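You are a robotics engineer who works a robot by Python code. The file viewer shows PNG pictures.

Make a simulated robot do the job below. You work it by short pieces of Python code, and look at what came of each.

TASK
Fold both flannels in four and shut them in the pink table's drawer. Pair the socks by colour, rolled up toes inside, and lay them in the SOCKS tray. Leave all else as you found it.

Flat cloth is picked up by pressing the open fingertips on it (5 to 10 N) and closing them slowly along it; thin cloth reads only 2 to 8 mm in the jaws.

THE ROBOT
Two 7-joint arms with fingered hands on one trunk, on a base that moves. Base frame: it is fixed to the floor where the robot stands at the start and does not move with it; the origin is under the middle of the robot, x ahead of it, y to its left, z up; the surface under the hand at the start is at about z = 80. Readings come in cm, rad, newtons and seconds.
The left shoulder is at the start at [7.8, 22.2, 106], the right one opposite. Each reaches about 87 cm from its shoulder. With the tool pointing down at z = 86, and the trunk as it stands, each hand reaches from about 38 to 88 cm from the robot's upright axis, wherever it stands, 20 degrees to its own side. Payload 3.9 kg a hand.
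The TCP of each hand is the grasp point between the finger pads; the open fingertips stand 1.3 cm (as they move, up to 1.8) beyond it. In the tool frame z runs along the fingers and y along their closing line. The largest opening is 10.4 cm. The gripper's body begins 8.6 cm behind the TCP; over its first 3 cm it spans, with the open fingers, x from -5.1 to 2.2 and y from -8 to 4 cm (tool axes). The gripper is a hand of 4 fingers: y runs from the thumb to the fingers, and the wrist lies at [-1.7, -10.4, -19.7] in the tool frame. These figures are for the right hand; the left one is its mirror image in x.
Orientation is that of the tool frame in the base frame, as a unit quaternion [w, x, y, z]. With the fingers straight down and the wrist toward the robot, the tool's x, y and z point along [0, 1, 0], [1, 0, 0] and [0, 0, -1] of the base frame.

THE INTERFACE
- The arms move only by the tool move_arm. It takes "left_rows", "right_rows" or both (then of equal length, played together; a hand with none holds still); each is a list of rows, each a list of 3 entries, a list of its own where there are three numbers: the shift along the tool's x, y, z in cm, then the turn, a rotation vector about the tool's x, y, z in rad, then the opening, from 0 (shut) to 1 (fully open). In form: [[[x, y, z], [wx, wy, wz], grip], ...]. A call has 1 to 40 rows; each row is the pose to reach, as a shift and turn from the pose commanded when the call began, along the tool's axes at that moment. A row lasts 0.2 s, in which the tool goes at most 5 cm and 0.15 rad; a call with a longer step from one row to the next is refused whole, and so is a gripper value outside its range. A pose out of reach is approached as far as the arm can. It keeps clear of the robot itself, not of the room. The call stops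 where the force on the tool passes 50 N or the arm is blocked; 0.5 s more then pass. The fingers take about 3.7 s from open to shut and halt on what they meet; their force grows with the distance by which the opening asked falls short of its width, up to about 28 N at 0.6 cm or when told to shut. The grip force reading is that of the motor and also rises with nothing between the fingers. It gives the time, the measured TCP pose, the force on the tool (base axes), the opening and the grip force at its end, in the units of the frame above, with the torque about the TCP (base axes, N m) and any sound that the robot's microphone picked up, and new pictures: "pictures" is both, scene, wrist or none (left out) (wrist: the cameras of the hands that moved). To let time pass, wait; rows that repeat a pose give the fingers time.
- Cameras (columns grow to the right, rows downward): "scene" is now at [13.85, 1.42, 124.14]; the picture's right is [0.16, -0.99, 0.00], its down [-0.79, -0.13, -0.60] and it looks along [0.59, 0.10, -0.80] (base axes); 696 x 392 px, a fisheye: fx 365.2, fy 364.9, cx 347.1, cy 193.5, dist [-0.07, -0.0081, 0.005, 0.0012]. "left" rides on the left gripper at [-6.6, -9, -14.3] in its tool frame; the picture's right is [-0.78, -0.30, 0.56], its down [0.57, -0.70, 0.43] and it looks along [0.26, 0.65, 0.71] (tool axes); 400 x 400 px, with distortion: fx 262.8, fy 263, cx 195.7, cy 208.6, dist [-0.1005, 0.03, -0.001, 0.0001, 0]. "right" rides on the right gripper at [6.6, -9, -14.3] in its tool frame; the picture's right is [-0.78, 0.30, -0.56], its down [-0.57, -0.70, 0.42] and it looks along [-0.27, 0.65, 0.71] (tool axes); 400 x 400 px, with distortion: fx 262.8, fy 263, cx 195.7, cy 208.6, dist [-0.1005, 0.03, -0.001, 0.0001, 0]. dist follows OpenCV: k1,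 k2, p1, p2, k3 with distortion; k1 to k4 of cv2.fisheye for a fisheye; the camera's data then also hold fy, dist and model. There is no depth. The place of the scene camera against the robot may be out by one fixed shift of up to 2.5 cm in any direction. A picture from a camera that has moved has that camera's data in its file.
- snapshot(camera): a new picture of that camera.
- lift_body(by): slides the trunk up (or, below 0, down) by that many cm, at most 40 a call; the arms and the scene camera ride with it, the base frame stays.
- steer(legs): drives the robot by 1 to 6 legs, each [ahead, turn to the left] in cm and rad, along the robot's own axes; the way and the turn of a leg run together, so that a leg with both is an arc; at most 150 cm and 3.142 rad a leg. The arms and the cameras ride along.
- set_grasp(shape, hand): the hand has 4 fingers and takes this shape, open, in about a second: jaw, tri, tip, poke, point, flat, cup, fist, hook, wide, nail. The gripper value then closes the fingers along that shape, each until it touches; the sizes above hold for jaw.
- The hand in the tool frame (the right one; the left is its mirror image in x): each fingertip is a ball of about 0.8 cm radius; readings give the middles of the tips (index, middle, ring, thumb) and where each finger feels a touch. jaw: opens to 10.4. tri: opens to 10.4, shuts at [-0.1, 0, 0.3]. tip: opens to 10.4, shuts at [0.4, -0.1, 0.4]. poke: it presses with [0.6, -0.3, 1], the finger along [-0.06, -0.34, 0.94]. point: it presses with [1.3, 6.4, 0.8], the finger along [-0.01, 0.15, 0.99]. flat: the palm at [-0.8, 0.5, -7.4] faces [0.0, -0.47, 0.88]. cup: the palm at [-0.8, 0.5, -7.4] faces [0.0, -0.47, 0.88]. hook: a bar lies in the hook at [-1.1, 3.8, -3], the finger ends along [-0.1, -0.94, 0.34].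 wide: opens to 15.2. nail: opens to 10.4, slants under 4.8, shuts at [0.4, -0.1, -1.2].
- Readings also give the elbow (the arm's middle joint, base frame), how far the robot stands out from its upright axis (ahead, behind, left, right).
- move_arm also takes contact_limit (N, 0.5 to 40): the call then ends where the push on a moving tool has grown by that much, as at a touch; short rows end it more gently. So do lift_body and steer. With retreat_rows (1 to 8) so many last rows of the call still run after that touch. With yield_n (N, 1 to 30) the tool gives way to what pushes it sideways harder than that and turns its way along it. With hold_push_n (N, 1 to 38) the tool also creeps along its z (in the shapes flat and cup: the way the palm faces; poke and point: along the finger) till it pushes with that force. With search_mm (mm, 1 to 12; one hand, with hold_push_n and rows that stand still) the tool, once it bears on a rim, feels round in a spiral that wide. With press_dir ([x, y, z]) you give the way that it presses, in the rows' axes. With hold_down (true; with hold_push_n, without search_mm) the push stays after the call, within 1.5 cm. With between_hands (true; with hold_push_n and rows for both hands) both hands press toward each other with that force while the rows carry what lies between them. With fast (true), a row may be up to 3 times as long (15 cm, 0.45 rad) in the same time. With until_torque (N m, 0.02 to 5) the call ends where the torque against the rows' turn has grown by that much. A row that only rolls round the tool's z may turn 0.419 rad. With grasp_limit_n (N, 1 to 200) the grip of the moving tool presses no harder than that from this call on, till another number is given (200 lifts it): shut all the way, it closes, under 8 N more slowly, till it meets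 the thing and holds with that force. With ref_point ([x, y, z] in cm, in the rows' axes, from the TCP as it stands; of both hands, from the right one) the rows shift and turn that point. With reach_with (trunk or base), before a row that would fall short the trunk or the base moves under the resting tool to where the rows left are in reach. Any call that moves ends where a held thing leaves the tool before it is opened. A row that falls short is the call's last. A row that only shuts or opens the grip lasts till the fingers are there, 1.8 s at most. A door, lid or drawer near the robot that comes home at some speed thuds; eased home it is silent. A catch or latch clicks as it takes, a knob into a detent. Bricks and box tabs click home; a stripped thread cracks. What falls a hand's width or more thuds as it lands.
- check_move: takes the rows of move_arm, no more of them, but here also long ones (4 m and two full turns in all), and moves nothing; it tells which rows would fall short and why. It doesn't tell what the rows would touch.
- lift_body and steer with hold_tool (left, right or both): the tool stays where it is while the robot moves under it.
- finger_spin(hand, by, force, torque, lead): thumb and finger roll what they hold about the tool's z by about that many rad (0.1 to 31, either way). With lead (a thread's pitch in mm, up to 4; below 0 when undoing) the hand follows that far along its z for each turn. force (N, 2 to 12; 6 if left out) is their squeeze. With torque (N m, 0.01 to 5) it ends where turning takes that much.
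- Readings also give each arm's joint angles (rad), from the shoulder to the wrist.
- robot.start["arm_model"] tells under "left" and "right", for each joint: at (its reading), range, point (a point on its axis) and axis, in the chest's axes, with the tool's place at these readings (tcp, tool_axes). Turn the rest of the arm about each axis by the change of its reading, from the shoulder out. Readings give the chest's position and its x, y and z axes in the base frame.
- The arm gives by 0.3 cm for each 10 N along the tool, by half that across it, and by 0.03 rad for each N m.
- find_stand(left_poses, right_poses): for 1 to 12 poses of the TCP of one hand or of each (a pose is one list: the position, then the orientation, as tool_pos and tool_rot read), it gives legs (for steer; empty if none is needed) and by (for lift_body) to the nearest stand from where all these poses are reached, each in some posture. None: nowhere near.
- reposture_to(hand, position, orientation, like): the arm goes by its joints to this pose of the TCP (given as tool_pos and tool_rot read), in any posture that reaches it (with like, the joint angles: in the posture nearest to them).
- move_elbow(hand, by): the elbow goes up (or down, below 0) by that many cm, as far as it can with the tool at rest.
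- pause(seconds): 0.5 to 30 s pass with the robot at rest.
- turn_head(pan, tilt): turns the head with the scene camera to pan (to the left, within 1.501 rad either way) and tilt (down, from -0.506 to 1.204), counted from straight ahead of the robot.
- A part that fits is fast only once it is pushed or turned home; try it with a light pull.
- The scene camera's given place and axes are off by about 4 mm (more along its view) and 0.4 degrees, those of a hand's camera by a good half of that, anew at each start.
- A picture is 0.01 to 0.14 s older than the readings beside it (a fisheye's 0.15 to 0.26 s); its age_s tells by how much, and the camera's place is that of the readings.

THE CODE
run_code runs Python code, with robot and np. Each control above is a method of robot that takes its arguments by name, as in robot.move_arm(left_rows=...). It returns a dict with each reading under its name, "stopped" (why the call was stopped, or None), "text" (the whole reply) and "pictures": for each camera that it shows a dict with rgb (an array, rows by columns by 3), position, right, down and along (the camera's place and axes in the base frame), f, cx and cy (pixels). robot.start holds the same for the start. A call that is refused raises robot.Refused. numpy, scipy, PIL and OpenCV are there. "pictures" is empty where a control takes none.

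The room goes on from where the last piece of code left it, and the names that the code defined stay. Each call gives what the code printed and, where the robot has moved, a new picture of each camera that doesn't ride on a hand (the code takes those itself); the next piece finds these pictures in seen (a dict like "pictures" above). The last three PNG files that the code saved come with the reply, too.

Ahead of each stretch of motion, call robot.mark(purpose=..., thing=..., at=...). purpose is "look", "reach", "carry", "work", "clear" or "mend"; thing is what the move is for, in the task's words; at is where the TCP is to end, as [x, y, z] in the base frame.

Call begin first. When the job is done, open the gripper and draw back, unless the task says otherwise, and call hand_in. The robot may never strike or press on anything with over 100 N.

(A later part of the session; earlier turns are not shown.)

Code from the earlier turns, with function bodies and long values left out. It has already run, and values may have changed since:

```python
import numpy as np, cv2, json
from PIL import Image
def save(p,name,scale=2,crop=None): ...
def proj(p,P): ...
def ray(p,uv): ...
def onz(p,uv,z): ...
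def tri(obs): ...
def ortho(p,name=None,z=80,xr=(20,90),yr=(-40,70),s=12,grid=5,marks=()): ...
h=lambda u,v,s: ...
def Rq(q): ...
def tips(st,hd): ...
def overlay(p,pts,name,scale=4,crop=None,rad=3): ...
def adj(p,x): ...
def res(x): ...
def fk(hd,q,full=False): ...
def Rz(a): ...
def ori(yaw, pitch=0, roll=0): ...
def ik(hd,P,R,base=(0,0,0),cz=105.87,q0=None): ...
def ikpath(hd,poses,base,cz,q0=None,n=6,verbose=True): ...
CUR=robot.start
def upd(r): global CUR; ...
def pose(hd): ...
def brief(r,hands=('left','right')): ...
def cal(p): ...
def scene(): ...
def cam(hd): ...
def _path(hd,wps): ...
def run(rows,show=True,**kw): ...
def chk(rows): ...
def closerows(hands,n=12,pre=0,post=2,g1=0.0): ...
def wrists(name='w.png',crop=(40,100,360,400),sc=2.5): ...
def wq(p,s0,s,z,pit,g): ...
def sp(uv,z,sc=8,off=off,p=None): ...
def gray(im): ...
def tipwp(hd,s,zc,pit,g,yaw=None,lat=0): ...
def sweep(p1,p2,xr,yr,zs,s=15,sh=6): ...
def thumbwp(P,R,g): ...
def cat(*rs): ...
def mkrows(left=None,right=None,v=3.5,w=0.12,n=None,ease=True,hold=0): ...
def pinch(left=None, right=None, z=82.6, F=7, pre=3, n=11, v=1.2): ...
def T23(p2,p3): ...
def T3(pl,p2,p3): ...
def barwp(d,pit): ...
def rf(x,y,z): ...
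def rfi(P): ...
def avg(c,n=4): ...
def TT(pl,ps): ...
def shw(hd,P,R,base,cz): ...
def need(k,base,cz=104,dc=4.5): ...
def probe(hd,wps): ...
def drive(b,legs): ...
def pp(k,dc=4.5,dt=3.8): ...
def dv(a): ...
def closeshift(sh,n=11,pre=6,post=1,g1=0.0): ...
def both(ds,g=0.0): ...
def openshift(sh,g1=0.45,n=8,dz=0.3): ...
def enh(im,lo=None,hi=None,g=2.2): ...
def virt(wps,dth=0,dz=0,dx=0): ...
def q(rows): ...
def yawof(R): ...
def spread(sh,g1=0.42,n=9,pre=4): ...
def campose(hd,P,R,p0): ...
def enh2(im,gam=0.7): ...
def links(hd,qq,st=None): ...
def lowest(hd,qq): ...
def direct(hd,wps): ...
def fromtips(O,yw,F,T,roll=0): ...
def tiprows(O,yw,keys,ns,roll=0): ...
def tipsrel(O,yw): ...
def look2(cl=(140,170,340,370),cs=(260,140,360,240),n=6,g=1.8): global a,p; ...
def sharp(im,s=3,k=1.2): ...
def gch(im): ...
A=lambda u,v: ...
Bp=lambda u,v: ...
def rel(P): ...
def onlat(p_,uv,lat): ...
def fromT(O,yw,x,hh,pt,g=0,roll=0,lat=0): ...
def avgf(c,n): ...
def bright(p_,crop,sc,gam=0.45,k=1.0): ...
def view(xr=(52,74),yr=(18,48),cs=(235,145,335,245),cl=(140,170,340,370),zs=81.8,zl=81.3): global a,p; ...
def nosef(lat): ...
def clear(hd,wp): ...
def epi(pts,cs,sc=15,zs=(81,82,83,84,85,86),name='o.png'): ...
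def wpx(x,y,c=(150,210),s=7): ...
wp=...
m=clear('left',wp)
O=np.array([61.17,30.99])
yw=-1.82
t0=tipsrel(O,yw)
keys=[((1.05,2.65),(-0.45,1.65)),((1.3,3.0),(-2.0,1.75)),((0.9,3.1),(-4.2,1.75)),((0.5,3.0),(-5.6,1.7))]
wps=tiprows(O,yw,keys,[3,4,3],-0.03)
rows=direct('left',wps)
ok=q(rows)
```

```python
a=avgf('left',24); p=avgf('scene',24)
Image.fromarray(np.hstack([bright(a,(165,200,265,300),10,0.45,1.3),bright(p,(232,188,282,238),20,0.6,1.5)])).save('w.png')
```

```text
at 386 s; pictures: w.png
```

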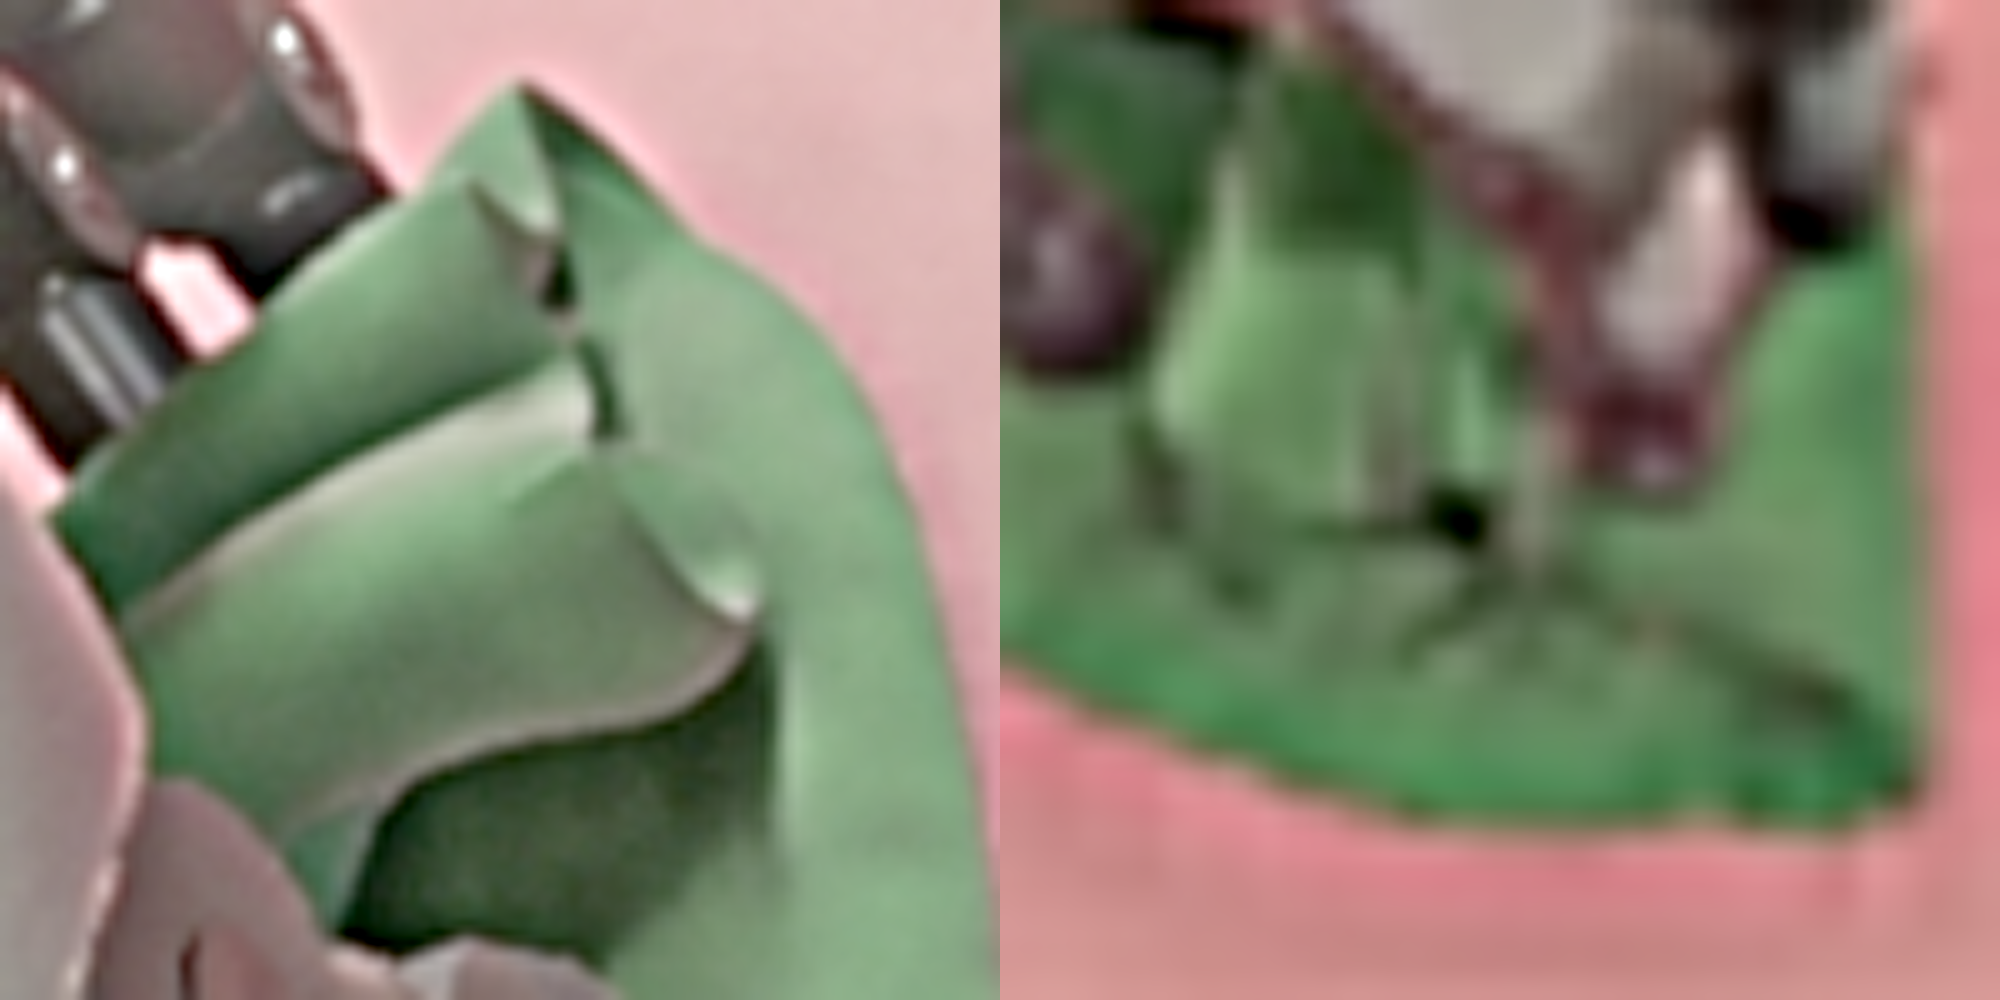

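```python
W=lambda x,y:(x/10+165-0.45,y/10+200-0.45)
epi({'r1':W(475,188),'r2':W(578,350),'lip':W(755,610),'r1mid':W(200,370),'r2mid':W(300,490),'lipmid':W(430,770)},(232,188,282,238),sc=20,zs=(81,82,82.5,83,83.5,84,85))
print(tips(CUR,'left').round(2))
```

```text
r1 red [[59.2, 28.9], [59.2, 30.1], [59.1, 30.8], [59.1, 31.4], [59.1, 32.0], [59.1, 32.6], [59.1, 33.8]]
r2 yellow [[59.4, 31.3], [59.4, 32.3], [59.4, 32.9], [59.3, 33.4], [59.3, 33.9], [59.3, 34.5], [59.2, 35.5]]
lip cyan [[59.7, 34.4], [59.6, 35.3], [59.6, 35.7], [59.6, 36.1], [59.5, 36.5], [59.5, 37.0], [59.4, 37.8]]
r1mid magenta [[62.1, 28.1], [61.9, 29.4], [61.7, 30.0], [61.6, 30.7], [61.5, 31.3], [61.4, 32.0], [61.2, 33.3]]
r2mid white [[61.9, 30.2], [61.7, 31.3], [61.6, 31.9], [61.5, 32.5], [61.4, 33.1], [61.3, 33.6], [61.0, 34.8]]
lipmid orange [[62.3, 33.4], [62.0, 34.4], [61.9, 34.8], [61.8, 35.3], [61.7, 35.7], [61.5, 36.2], [61.3, 37.1]]
[[60.02 30.82 83.21]
 [62.12 30.36 83.16]
 [64.19 29.81 83.54]
 [62.59 36.54 82.07]]
at 386 s; pictures: o.png
```

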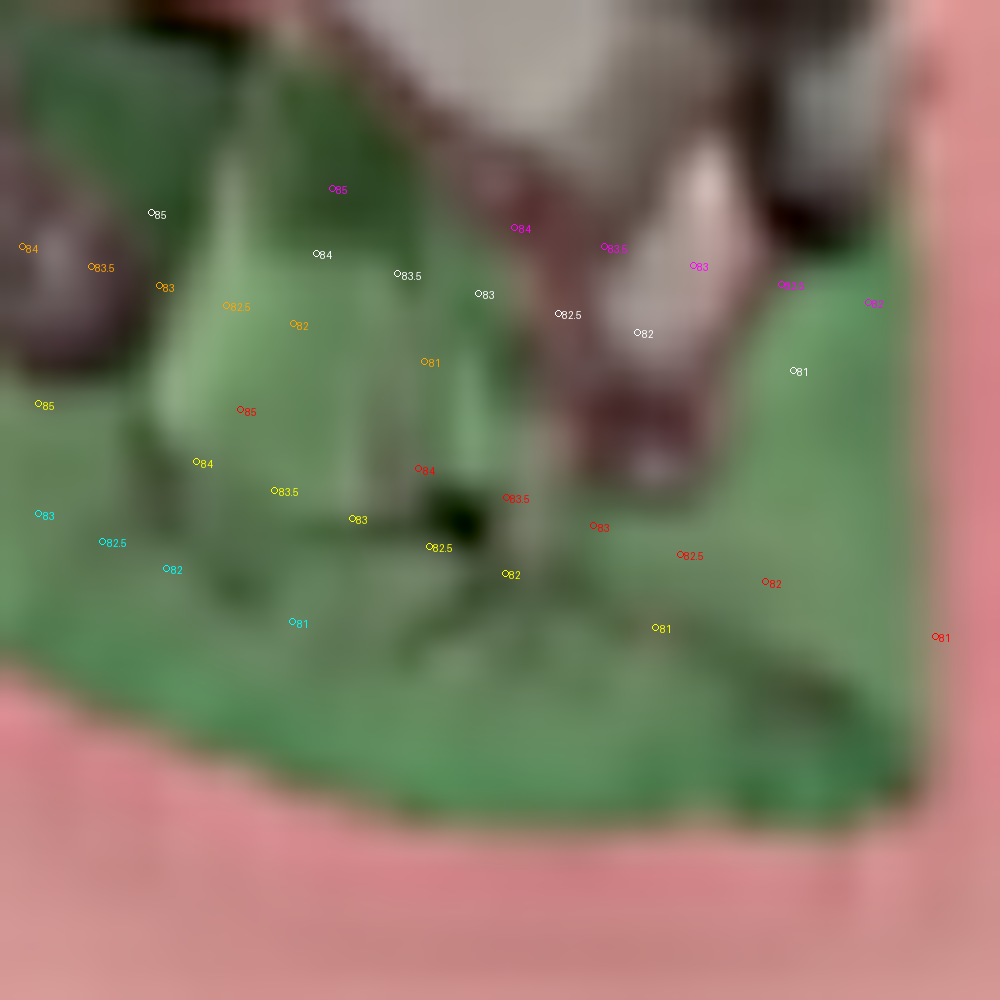

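```python
O=np.array([61.6,33.5]); yw=-1.75
print(tipsrel(O,yw))
keys=[((3.0,3.0),(-3.2,1.85)),((3.3,4.0),(-2.8,1.42)),((2.8,4.45),(-1.6,1.5)),((1.7,5.0),(-1.35,3.0))]
wps=tiprows(O,yw,keys,[4,4,4],-0.03)
for w in wps: print(np.round(w[0],2),round(float(np.arccos(-w[1][2,2])),2),w[2])
m=clear('left',wps[7:8])
rows=direct('left',wps); ok=q(rows); print(ok)
if ok=='OK' and m>1.8:
    robot.mark(purpose='mend',thing='green socks',at=[round(float(x),1) for x in wps[-1][0]])
    run(rows); view(cs=(215,150,315,250)); print(tipsrel(O,yw))
```

```text
[[2.92, -1.08, 3.01], [3.0, 1.07, 2.96], [3.17, 3.21, 3.34], [-3.17, 0.44, 1.87]]
[61.63 33.6  83.07] 0.24 0.453
[61.62 33.53 83.13] 0.3 0.459
[61.61 33.47 83.2 ] 0.35 0.468
[61.59 33.4  83.26] 0.4 0.478
[61.58 33.33 83.32] 0.44 0.444
[61.57 33.25 83.38] 0.49 0.412
[61.55 33.18 83.44] 0.54 0.381
[61.54 33.12 83.49] 0.59 0.351
[61.56 33.22 83.75] 0.59 0.311
[61.58 33.32 84.  ] 0.59 0.271
[61.6  33.43 84.26] 0.58 0.232
[61.62 33.53 84.52] 0.58 0.192
[61.5 33.1 83.5] [ 0.23  1.24 -0.66  1.55 -0.54  1.18  1.28] 0.0 0.0 margin 0.83 low 3.5 elbow z 103.0
OK
t 389.2 stopped: None base [12.06, 22.69, -0.242] chest z 113.11
  left [61.65, 33.48, 84.54] yaw -1.77 z [-0.12 -0.53 -0.84] F [-0.4, 0.3, 0.3] gap 2.46 gf 0.1 q [0.223, 1.271, -0.644, 1.576, -0.532, 1.168, 1.29]
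   left joints allow a turn about the tool's z of [4.538, -1.396]
[[1.76, -0.74, 5.01], [1.82, 1.12, 5.03], [1.52, 3.12, 5.31], [-1.47, -0.0, 3.04]]
at 389 s; pictures: scene, w.png, o.png
```

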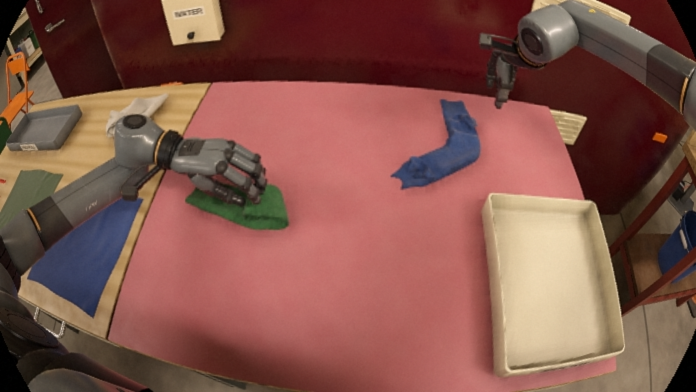

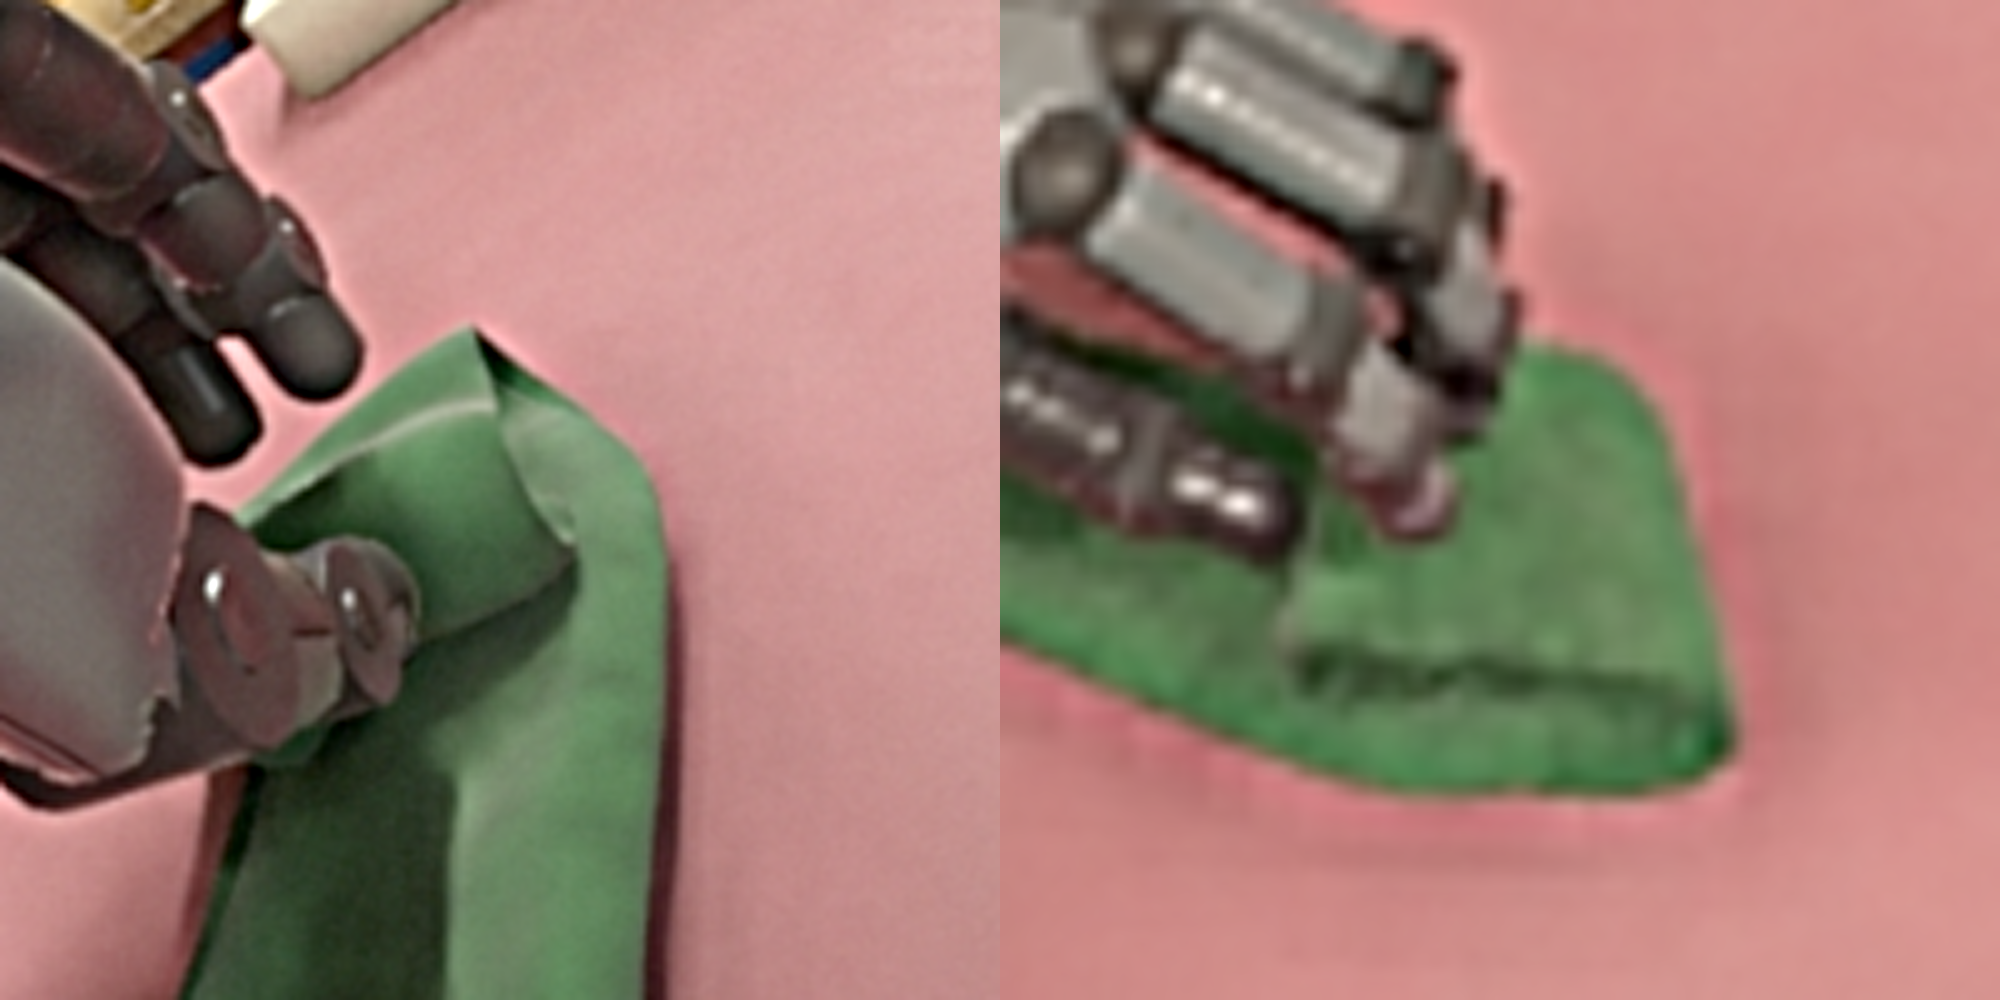

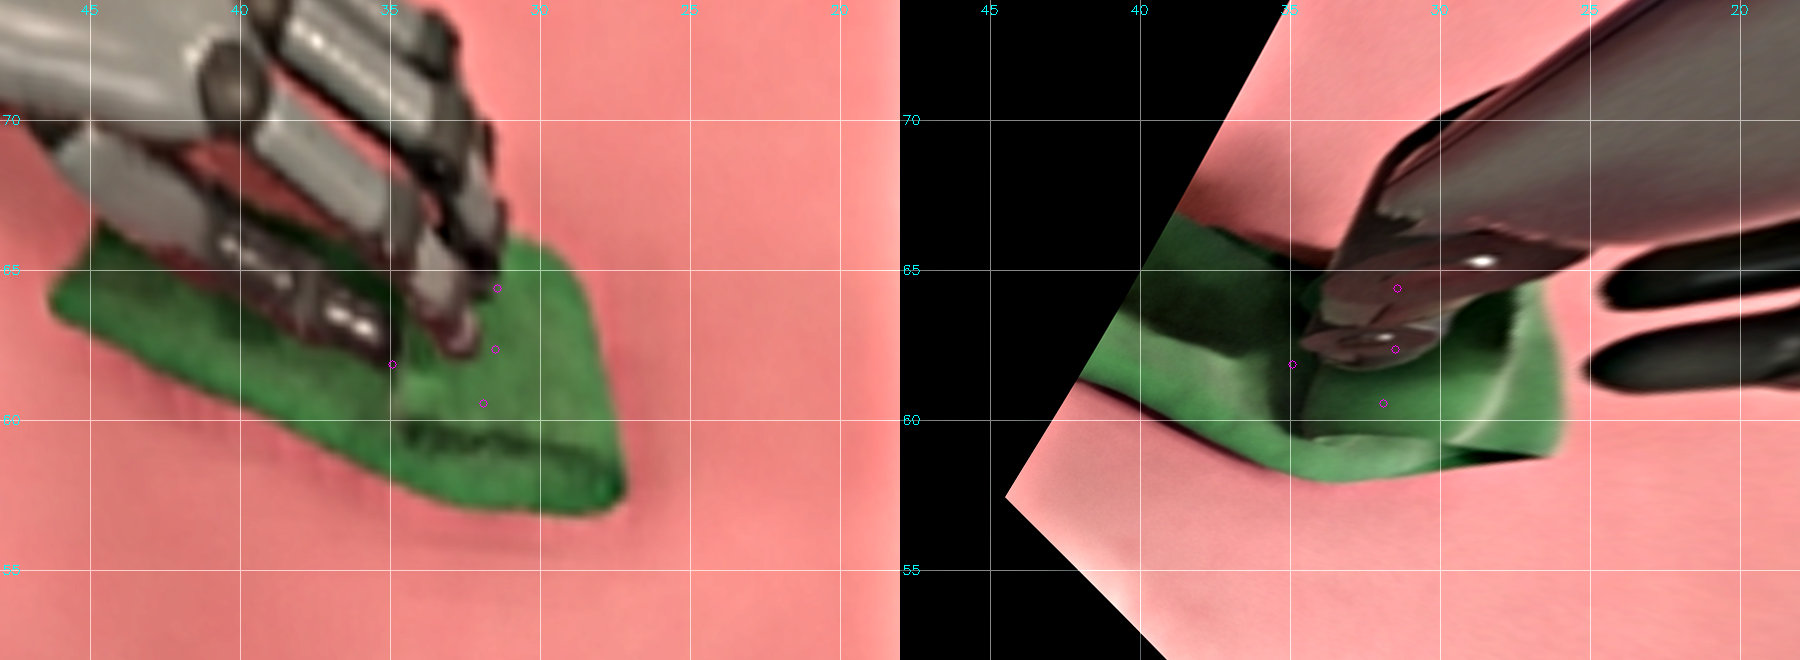

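```python
a=avgf('left',20); p=avgf('scene',20)
Image.fromarray(np.hstack([bright(a,(175,225,285,335),9,0.45,1.3),cv2.resize(bright(p,(236,178,296,238),17,0.6,1.5),(990,990))])).save('w.png')
W=lambda x,y:(x/5+140-0.4,y/5+170-0.4)
epi({'rear':W(475,330),'crest':W(497,408),'lip':W(578,545),'crestmid':W(350,450),'lipmid':W(420,640),'rearmid':W(330,420)},(236,178,296,238),sc=17,zs=(81,82,82.5,83,83.5,84,85))
```

```text
rear red [[58.8, 26.0], [58.7, 28.2], [58.7, 29.3], [58.7, 30.4], [58.6, 31.6], [58.6, 32.7], [58.6, 34.9]]
crest yellow [[59.2, 29.1], [59.1, 31.1], [59.1, 32.1], [59.1, 33.0], [59.0, 34.0], [59.0, 35.0], [58.9, 36.9]]
lip cyan [[59.3, 33.9], [59.2, 35.4], [59.2, 36.1], [59.1, 36.9], [59.1, 37.6], [59.0, 38.4], [58.9, 39.9]]
crestmid magenta [[62.1, 26.9], [61.7, 29.0], [61.5, 30.1], [61.3, 31.2], [61.2, 32.3], [61.0, 33.3], [60.6, 35.5]]
lipmid white [[62.0, 33.5], [61.6, 35.0], [61.5, 35.8], [61.3, 36.5], [61.1, 37.3], [60.9, 38.1], [60.6, 39.6]]
rearmid orange [[62.3, 25.1], [61.9, 27.5], [61.7, 28.6], [61.5, 29.8], [61.3, 30.9], [61.1, 32.1], [60.7, 34.4]]
at 389 s; pictures: w.png, o.png
```

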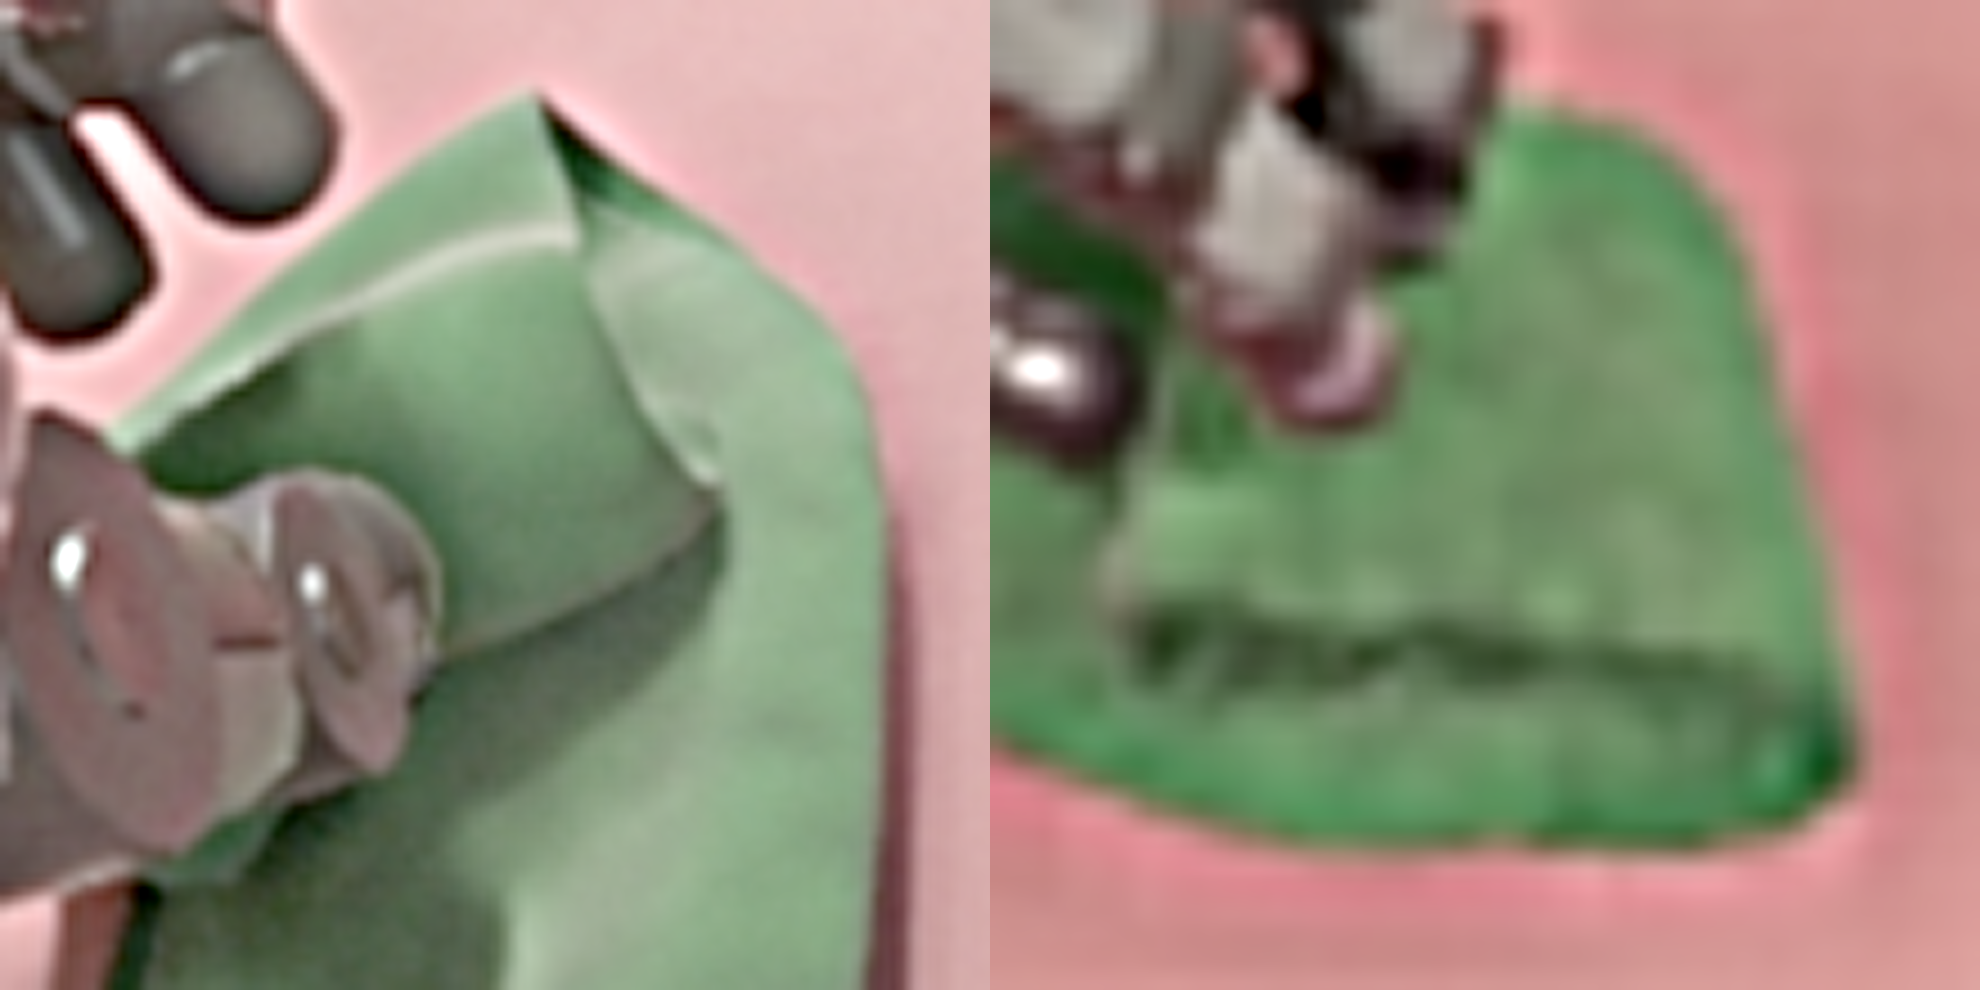

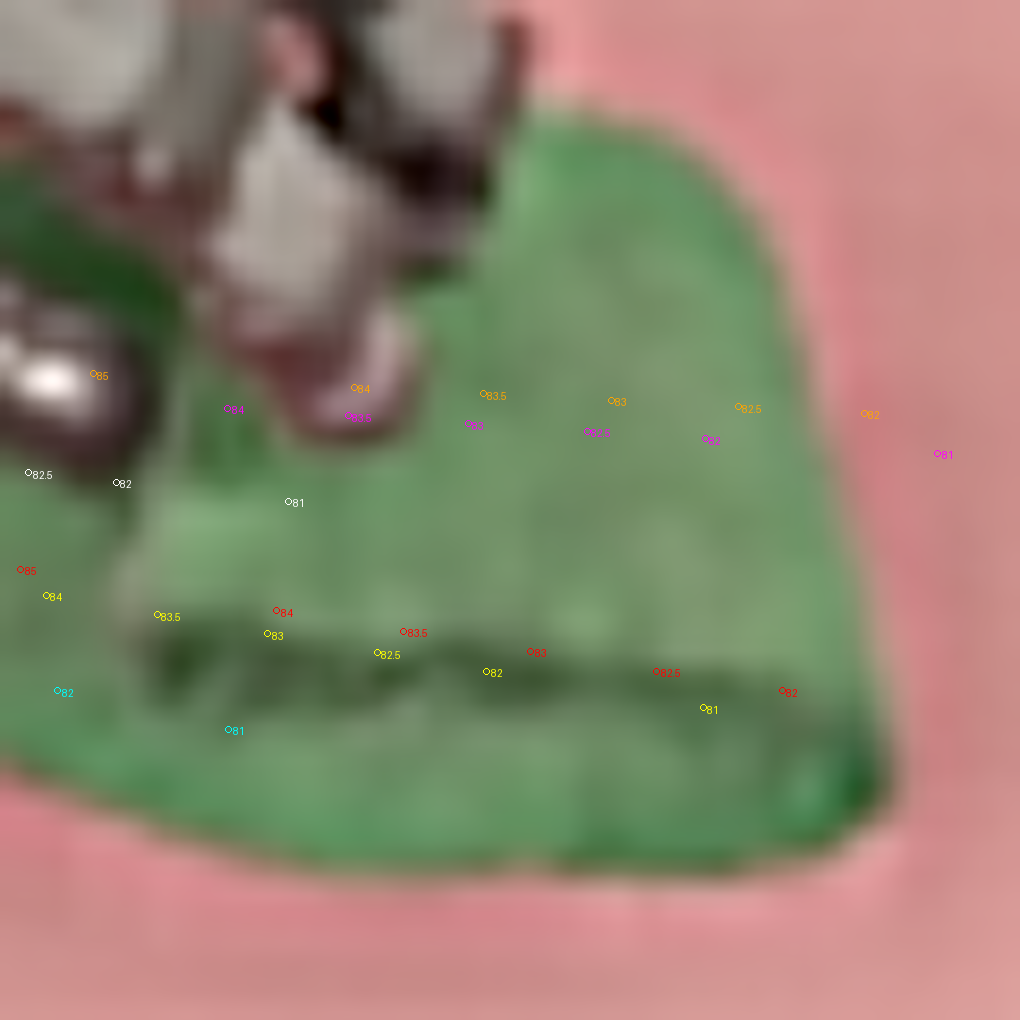

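```python
O=np.array([61.8,33.5]); yw=-1.62
print(tipsrel(O,yw))
pre=[fromtips(O,-1.72,(3.4,5.1),(-1.75,2.5),-0.03),fromtips(O,-1.68,(4.4,5.0),(-1.9,2.0),-0.04),fromtips(O,-1.65,(5.4,4.8),(-1.9,1.6),-0.05)]
keys=[((5.4,4.8),(-1.9,1.6)),((7.3,4.0),(-1.0,1.42)),((9.2,2.4),(1.1,1.42))]
wps=[fromtips(O,-1.75,(2.5,5.05),(-1.6,2.8),-0.03)]+pre+tiprows(O,yw,keys,[3,5],-0.06)
for w in wps: print(np.round(w[0],2),round(float(np.arccos(-w[1][2,2])),2),w[2])
rows=direct('left',wps); ok=q(rows); print(ok)
if ok=='OK':
    robot.mark(purpose='work',thing='green socks',at=[round(float(x),1) for x in wps[-1][0]])
    run(rows); view(cs=(225,150,325,250)); print(tipsrel(O,yw))
```

```text
[[1.66, -1.16, 5.01], [1.96, 0.67, 5.03], [1.92, 2.7, 5.31], [-1.45, -0.01, 3.04]]
[61.76 33.23 84.46] 0.5 0.291
[61.71 32.85 84.34] 0.47 0.396
[61.7  32.42 84.04] 0.45 0.512
[61.69 31.91 83.75] 0.42 0.608
[61.72 31.42 83.59] 0.38 0.63
[61.7  30.94 83.43] 0.34 0.653
[61.67 30.47 83.27] 0.31 0.677
[61.65 30.05 83.12] 0.27 0.665
[61.63 29.64 82.96] 0.24 0.653
[61.61 29.23 82.8 ] 0.2 0.643
[61.59 28.81 82.64] 0.17 0.634
[61.57 28.4  82.49] 0.13 0.626
OK
t 392.1 stopped: None base [12.06, 22.69, -0.242] chest z 113.11
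  left [61.56, 28.46, 82.49] yaw -1.62 z [-0.06 -0.12 -0.99] F [-0.5, 0.3, 0.1] gap 6.6 gf 0.1 q [0.572, 1.335, -0.913, 1.752, -1.014, 0.888, 1.915]
   left joints allow a turn about the tool's z of [5.236, -0.698]
[[9.0, -1.0, 2.48], [9.12, 1.13, 2.29], [9.17, 3.2, 2.35], [0.86, -0.02, 1.44]]
at 392 s; pictures: scene, w.png, o.png
```

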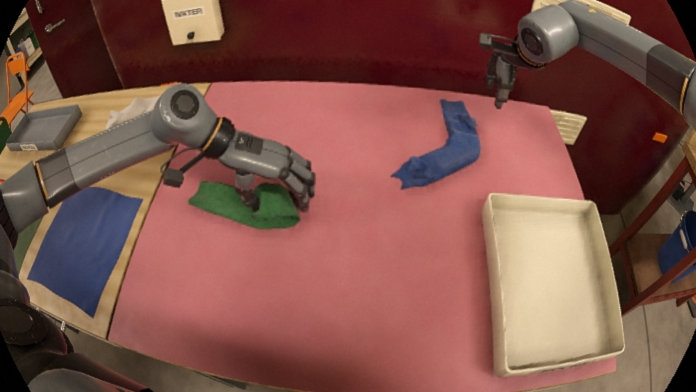

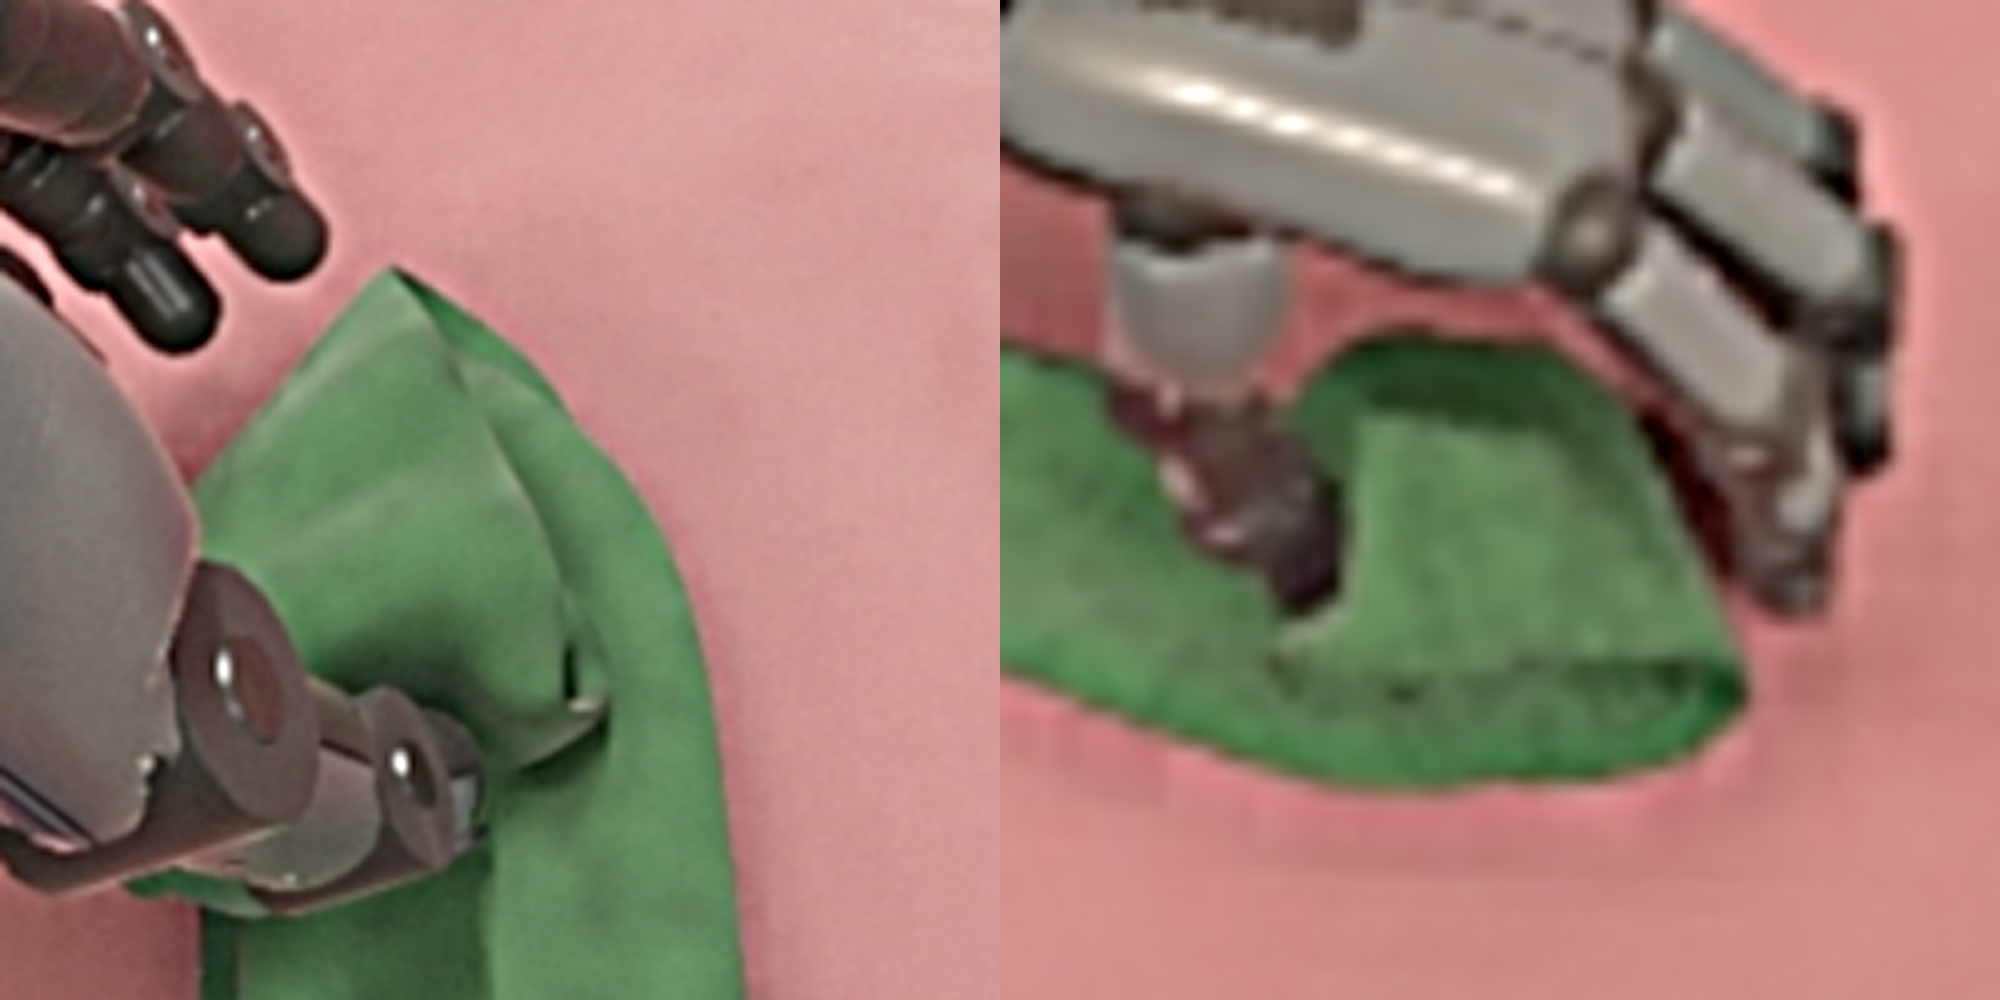

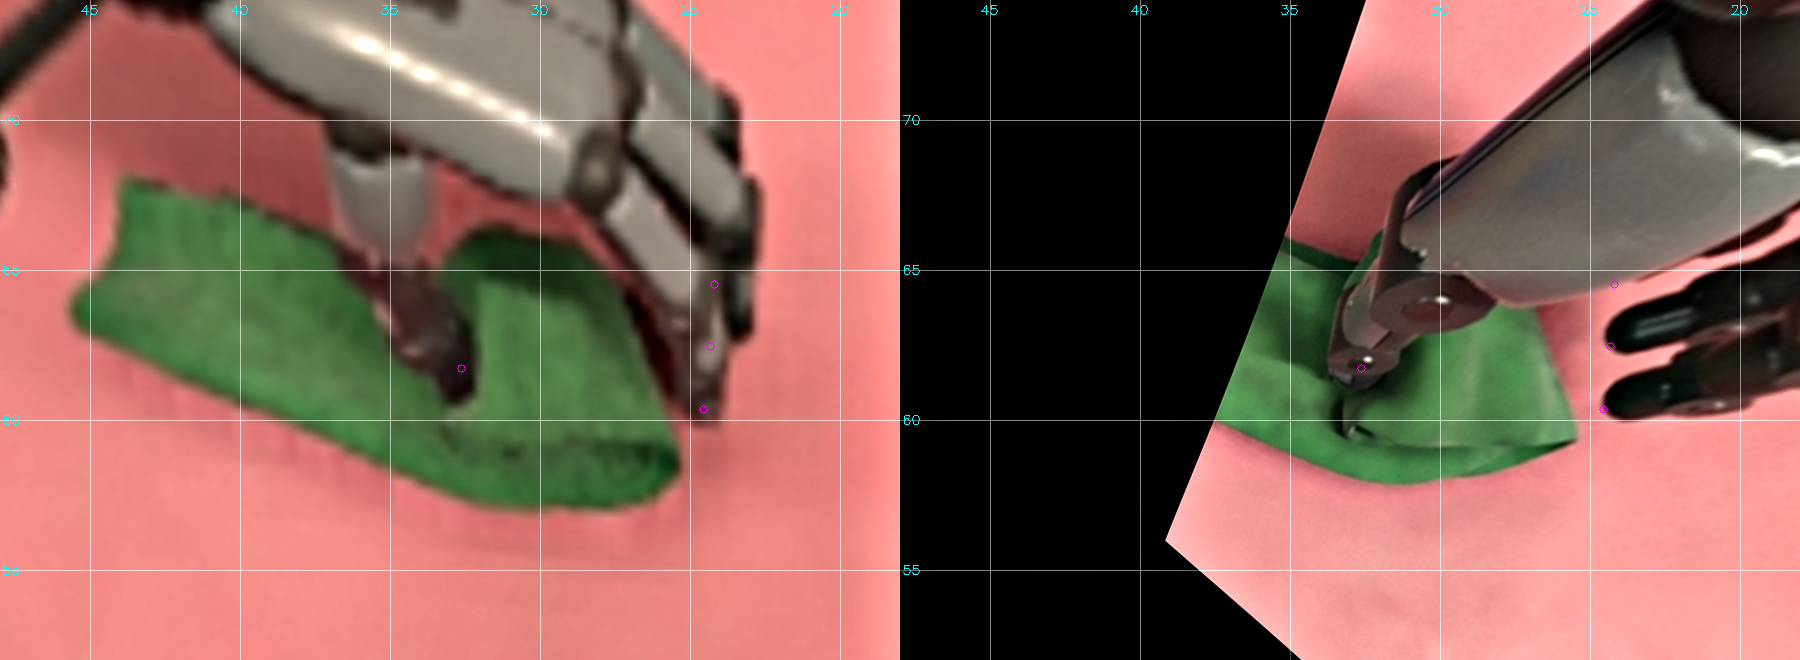

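```python
O0=O.copy()
O=np.array([62.1,26.85]); yw=-1.25
w1=fromtips(O0,-1.6,(8.9,2.9),(0.5,2.8),-0.06)
w2=fromtips(np.array([61.9,27]),-1.48,(2.6,3.6),(-5.0,4.3),-0.07)
w3=fromtips(O,-1.33,(2.4,3.0),(-3.5,4.2),-0.08)
w4=fromtips(O,yw,(2.1,1.6),(-3.05,2.7),-0.08)
w5=fromtips(O,yw,(1.9,0.95),(-3.0,1.8),-0.08)
wp=[w1,w2,w3,w4,w5]
m=clear('left',wp)
rows=mkrows(left=wp,v=0.9,w=0.08); ok=q(rows); print(len(rows['left_rows']),ok,[r[2] for r in rows['left_rows']])
if ok=='OK':
    robot.mark(purpose='reach',thing='green socks',at=[round(float(x),1) for x in w5[0]])
    run(rows); view(cs=(225,150,325,250)); print(tipsrel(O,yw))
```

```text
[61.7 28.8 83.4] [ 0.68  1.35 -0.96  1.77 -1.12  0.93  2.07] 0.01 0.0 margin 0.74 low 14.5 elbow z 109.4
[61.8 28.2 84.5] [ 0.79  1.36 -1.01  1.81 -1.26  0.94  2.36] 0.01 0.001 margin 0.65 low 17.7 elbow z 110.8
[62.  27.3 84.2] [ 0.89  1.31 -1.07  1.81 -1.42  0.99  2.66] 0.01 0.001 margin 0.34 low 19.4 elbow z 111.2
[62.  27.2 82.7] [ 0.88  1.3  -1.1   1.81 -1.47  0.95  2.76] 0.0 0.0 margin 0.24 low 18.4 elbow z 110.9
[62.  27.3 81.9] [ 0.84  1.32 -1.09  1.82 -1.46  0.89  2.72] 0.0 0.0 margin 0.28 low 17.1 elbow z 110.5
16 OK [0.63, 0.639, 0.647, 0.649, 0.638, 0.616, 0.589, 0.563, 0.531, 0.495, 0.456, 0.419, 0.38, 0.345, 0.327, 0.32]
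t 395.8 stopped: None base [12.06, 22.69, -0.242] chest z 113.11
  left [61.98, 27.31, 81.96] yaw -1.24 z [-0.14  0.14 -0.98] F [-0.4, 0.3, 0.9] gap 3.27 gf 5.0 q [0.841, 1.314, -1.084, 1.815, -1.457, 0.902, 2.73]
   left joints allow a turn about the tool's z of [5.934, -0.175]
[[1.67, -0.96, 1.01], [1.91, 1.12, 0.91], [1.7, 3.13, 1.04], [-3.07, -0.01, 1.97]]
at 396 s; pictures: scene, w.png, o.png
```

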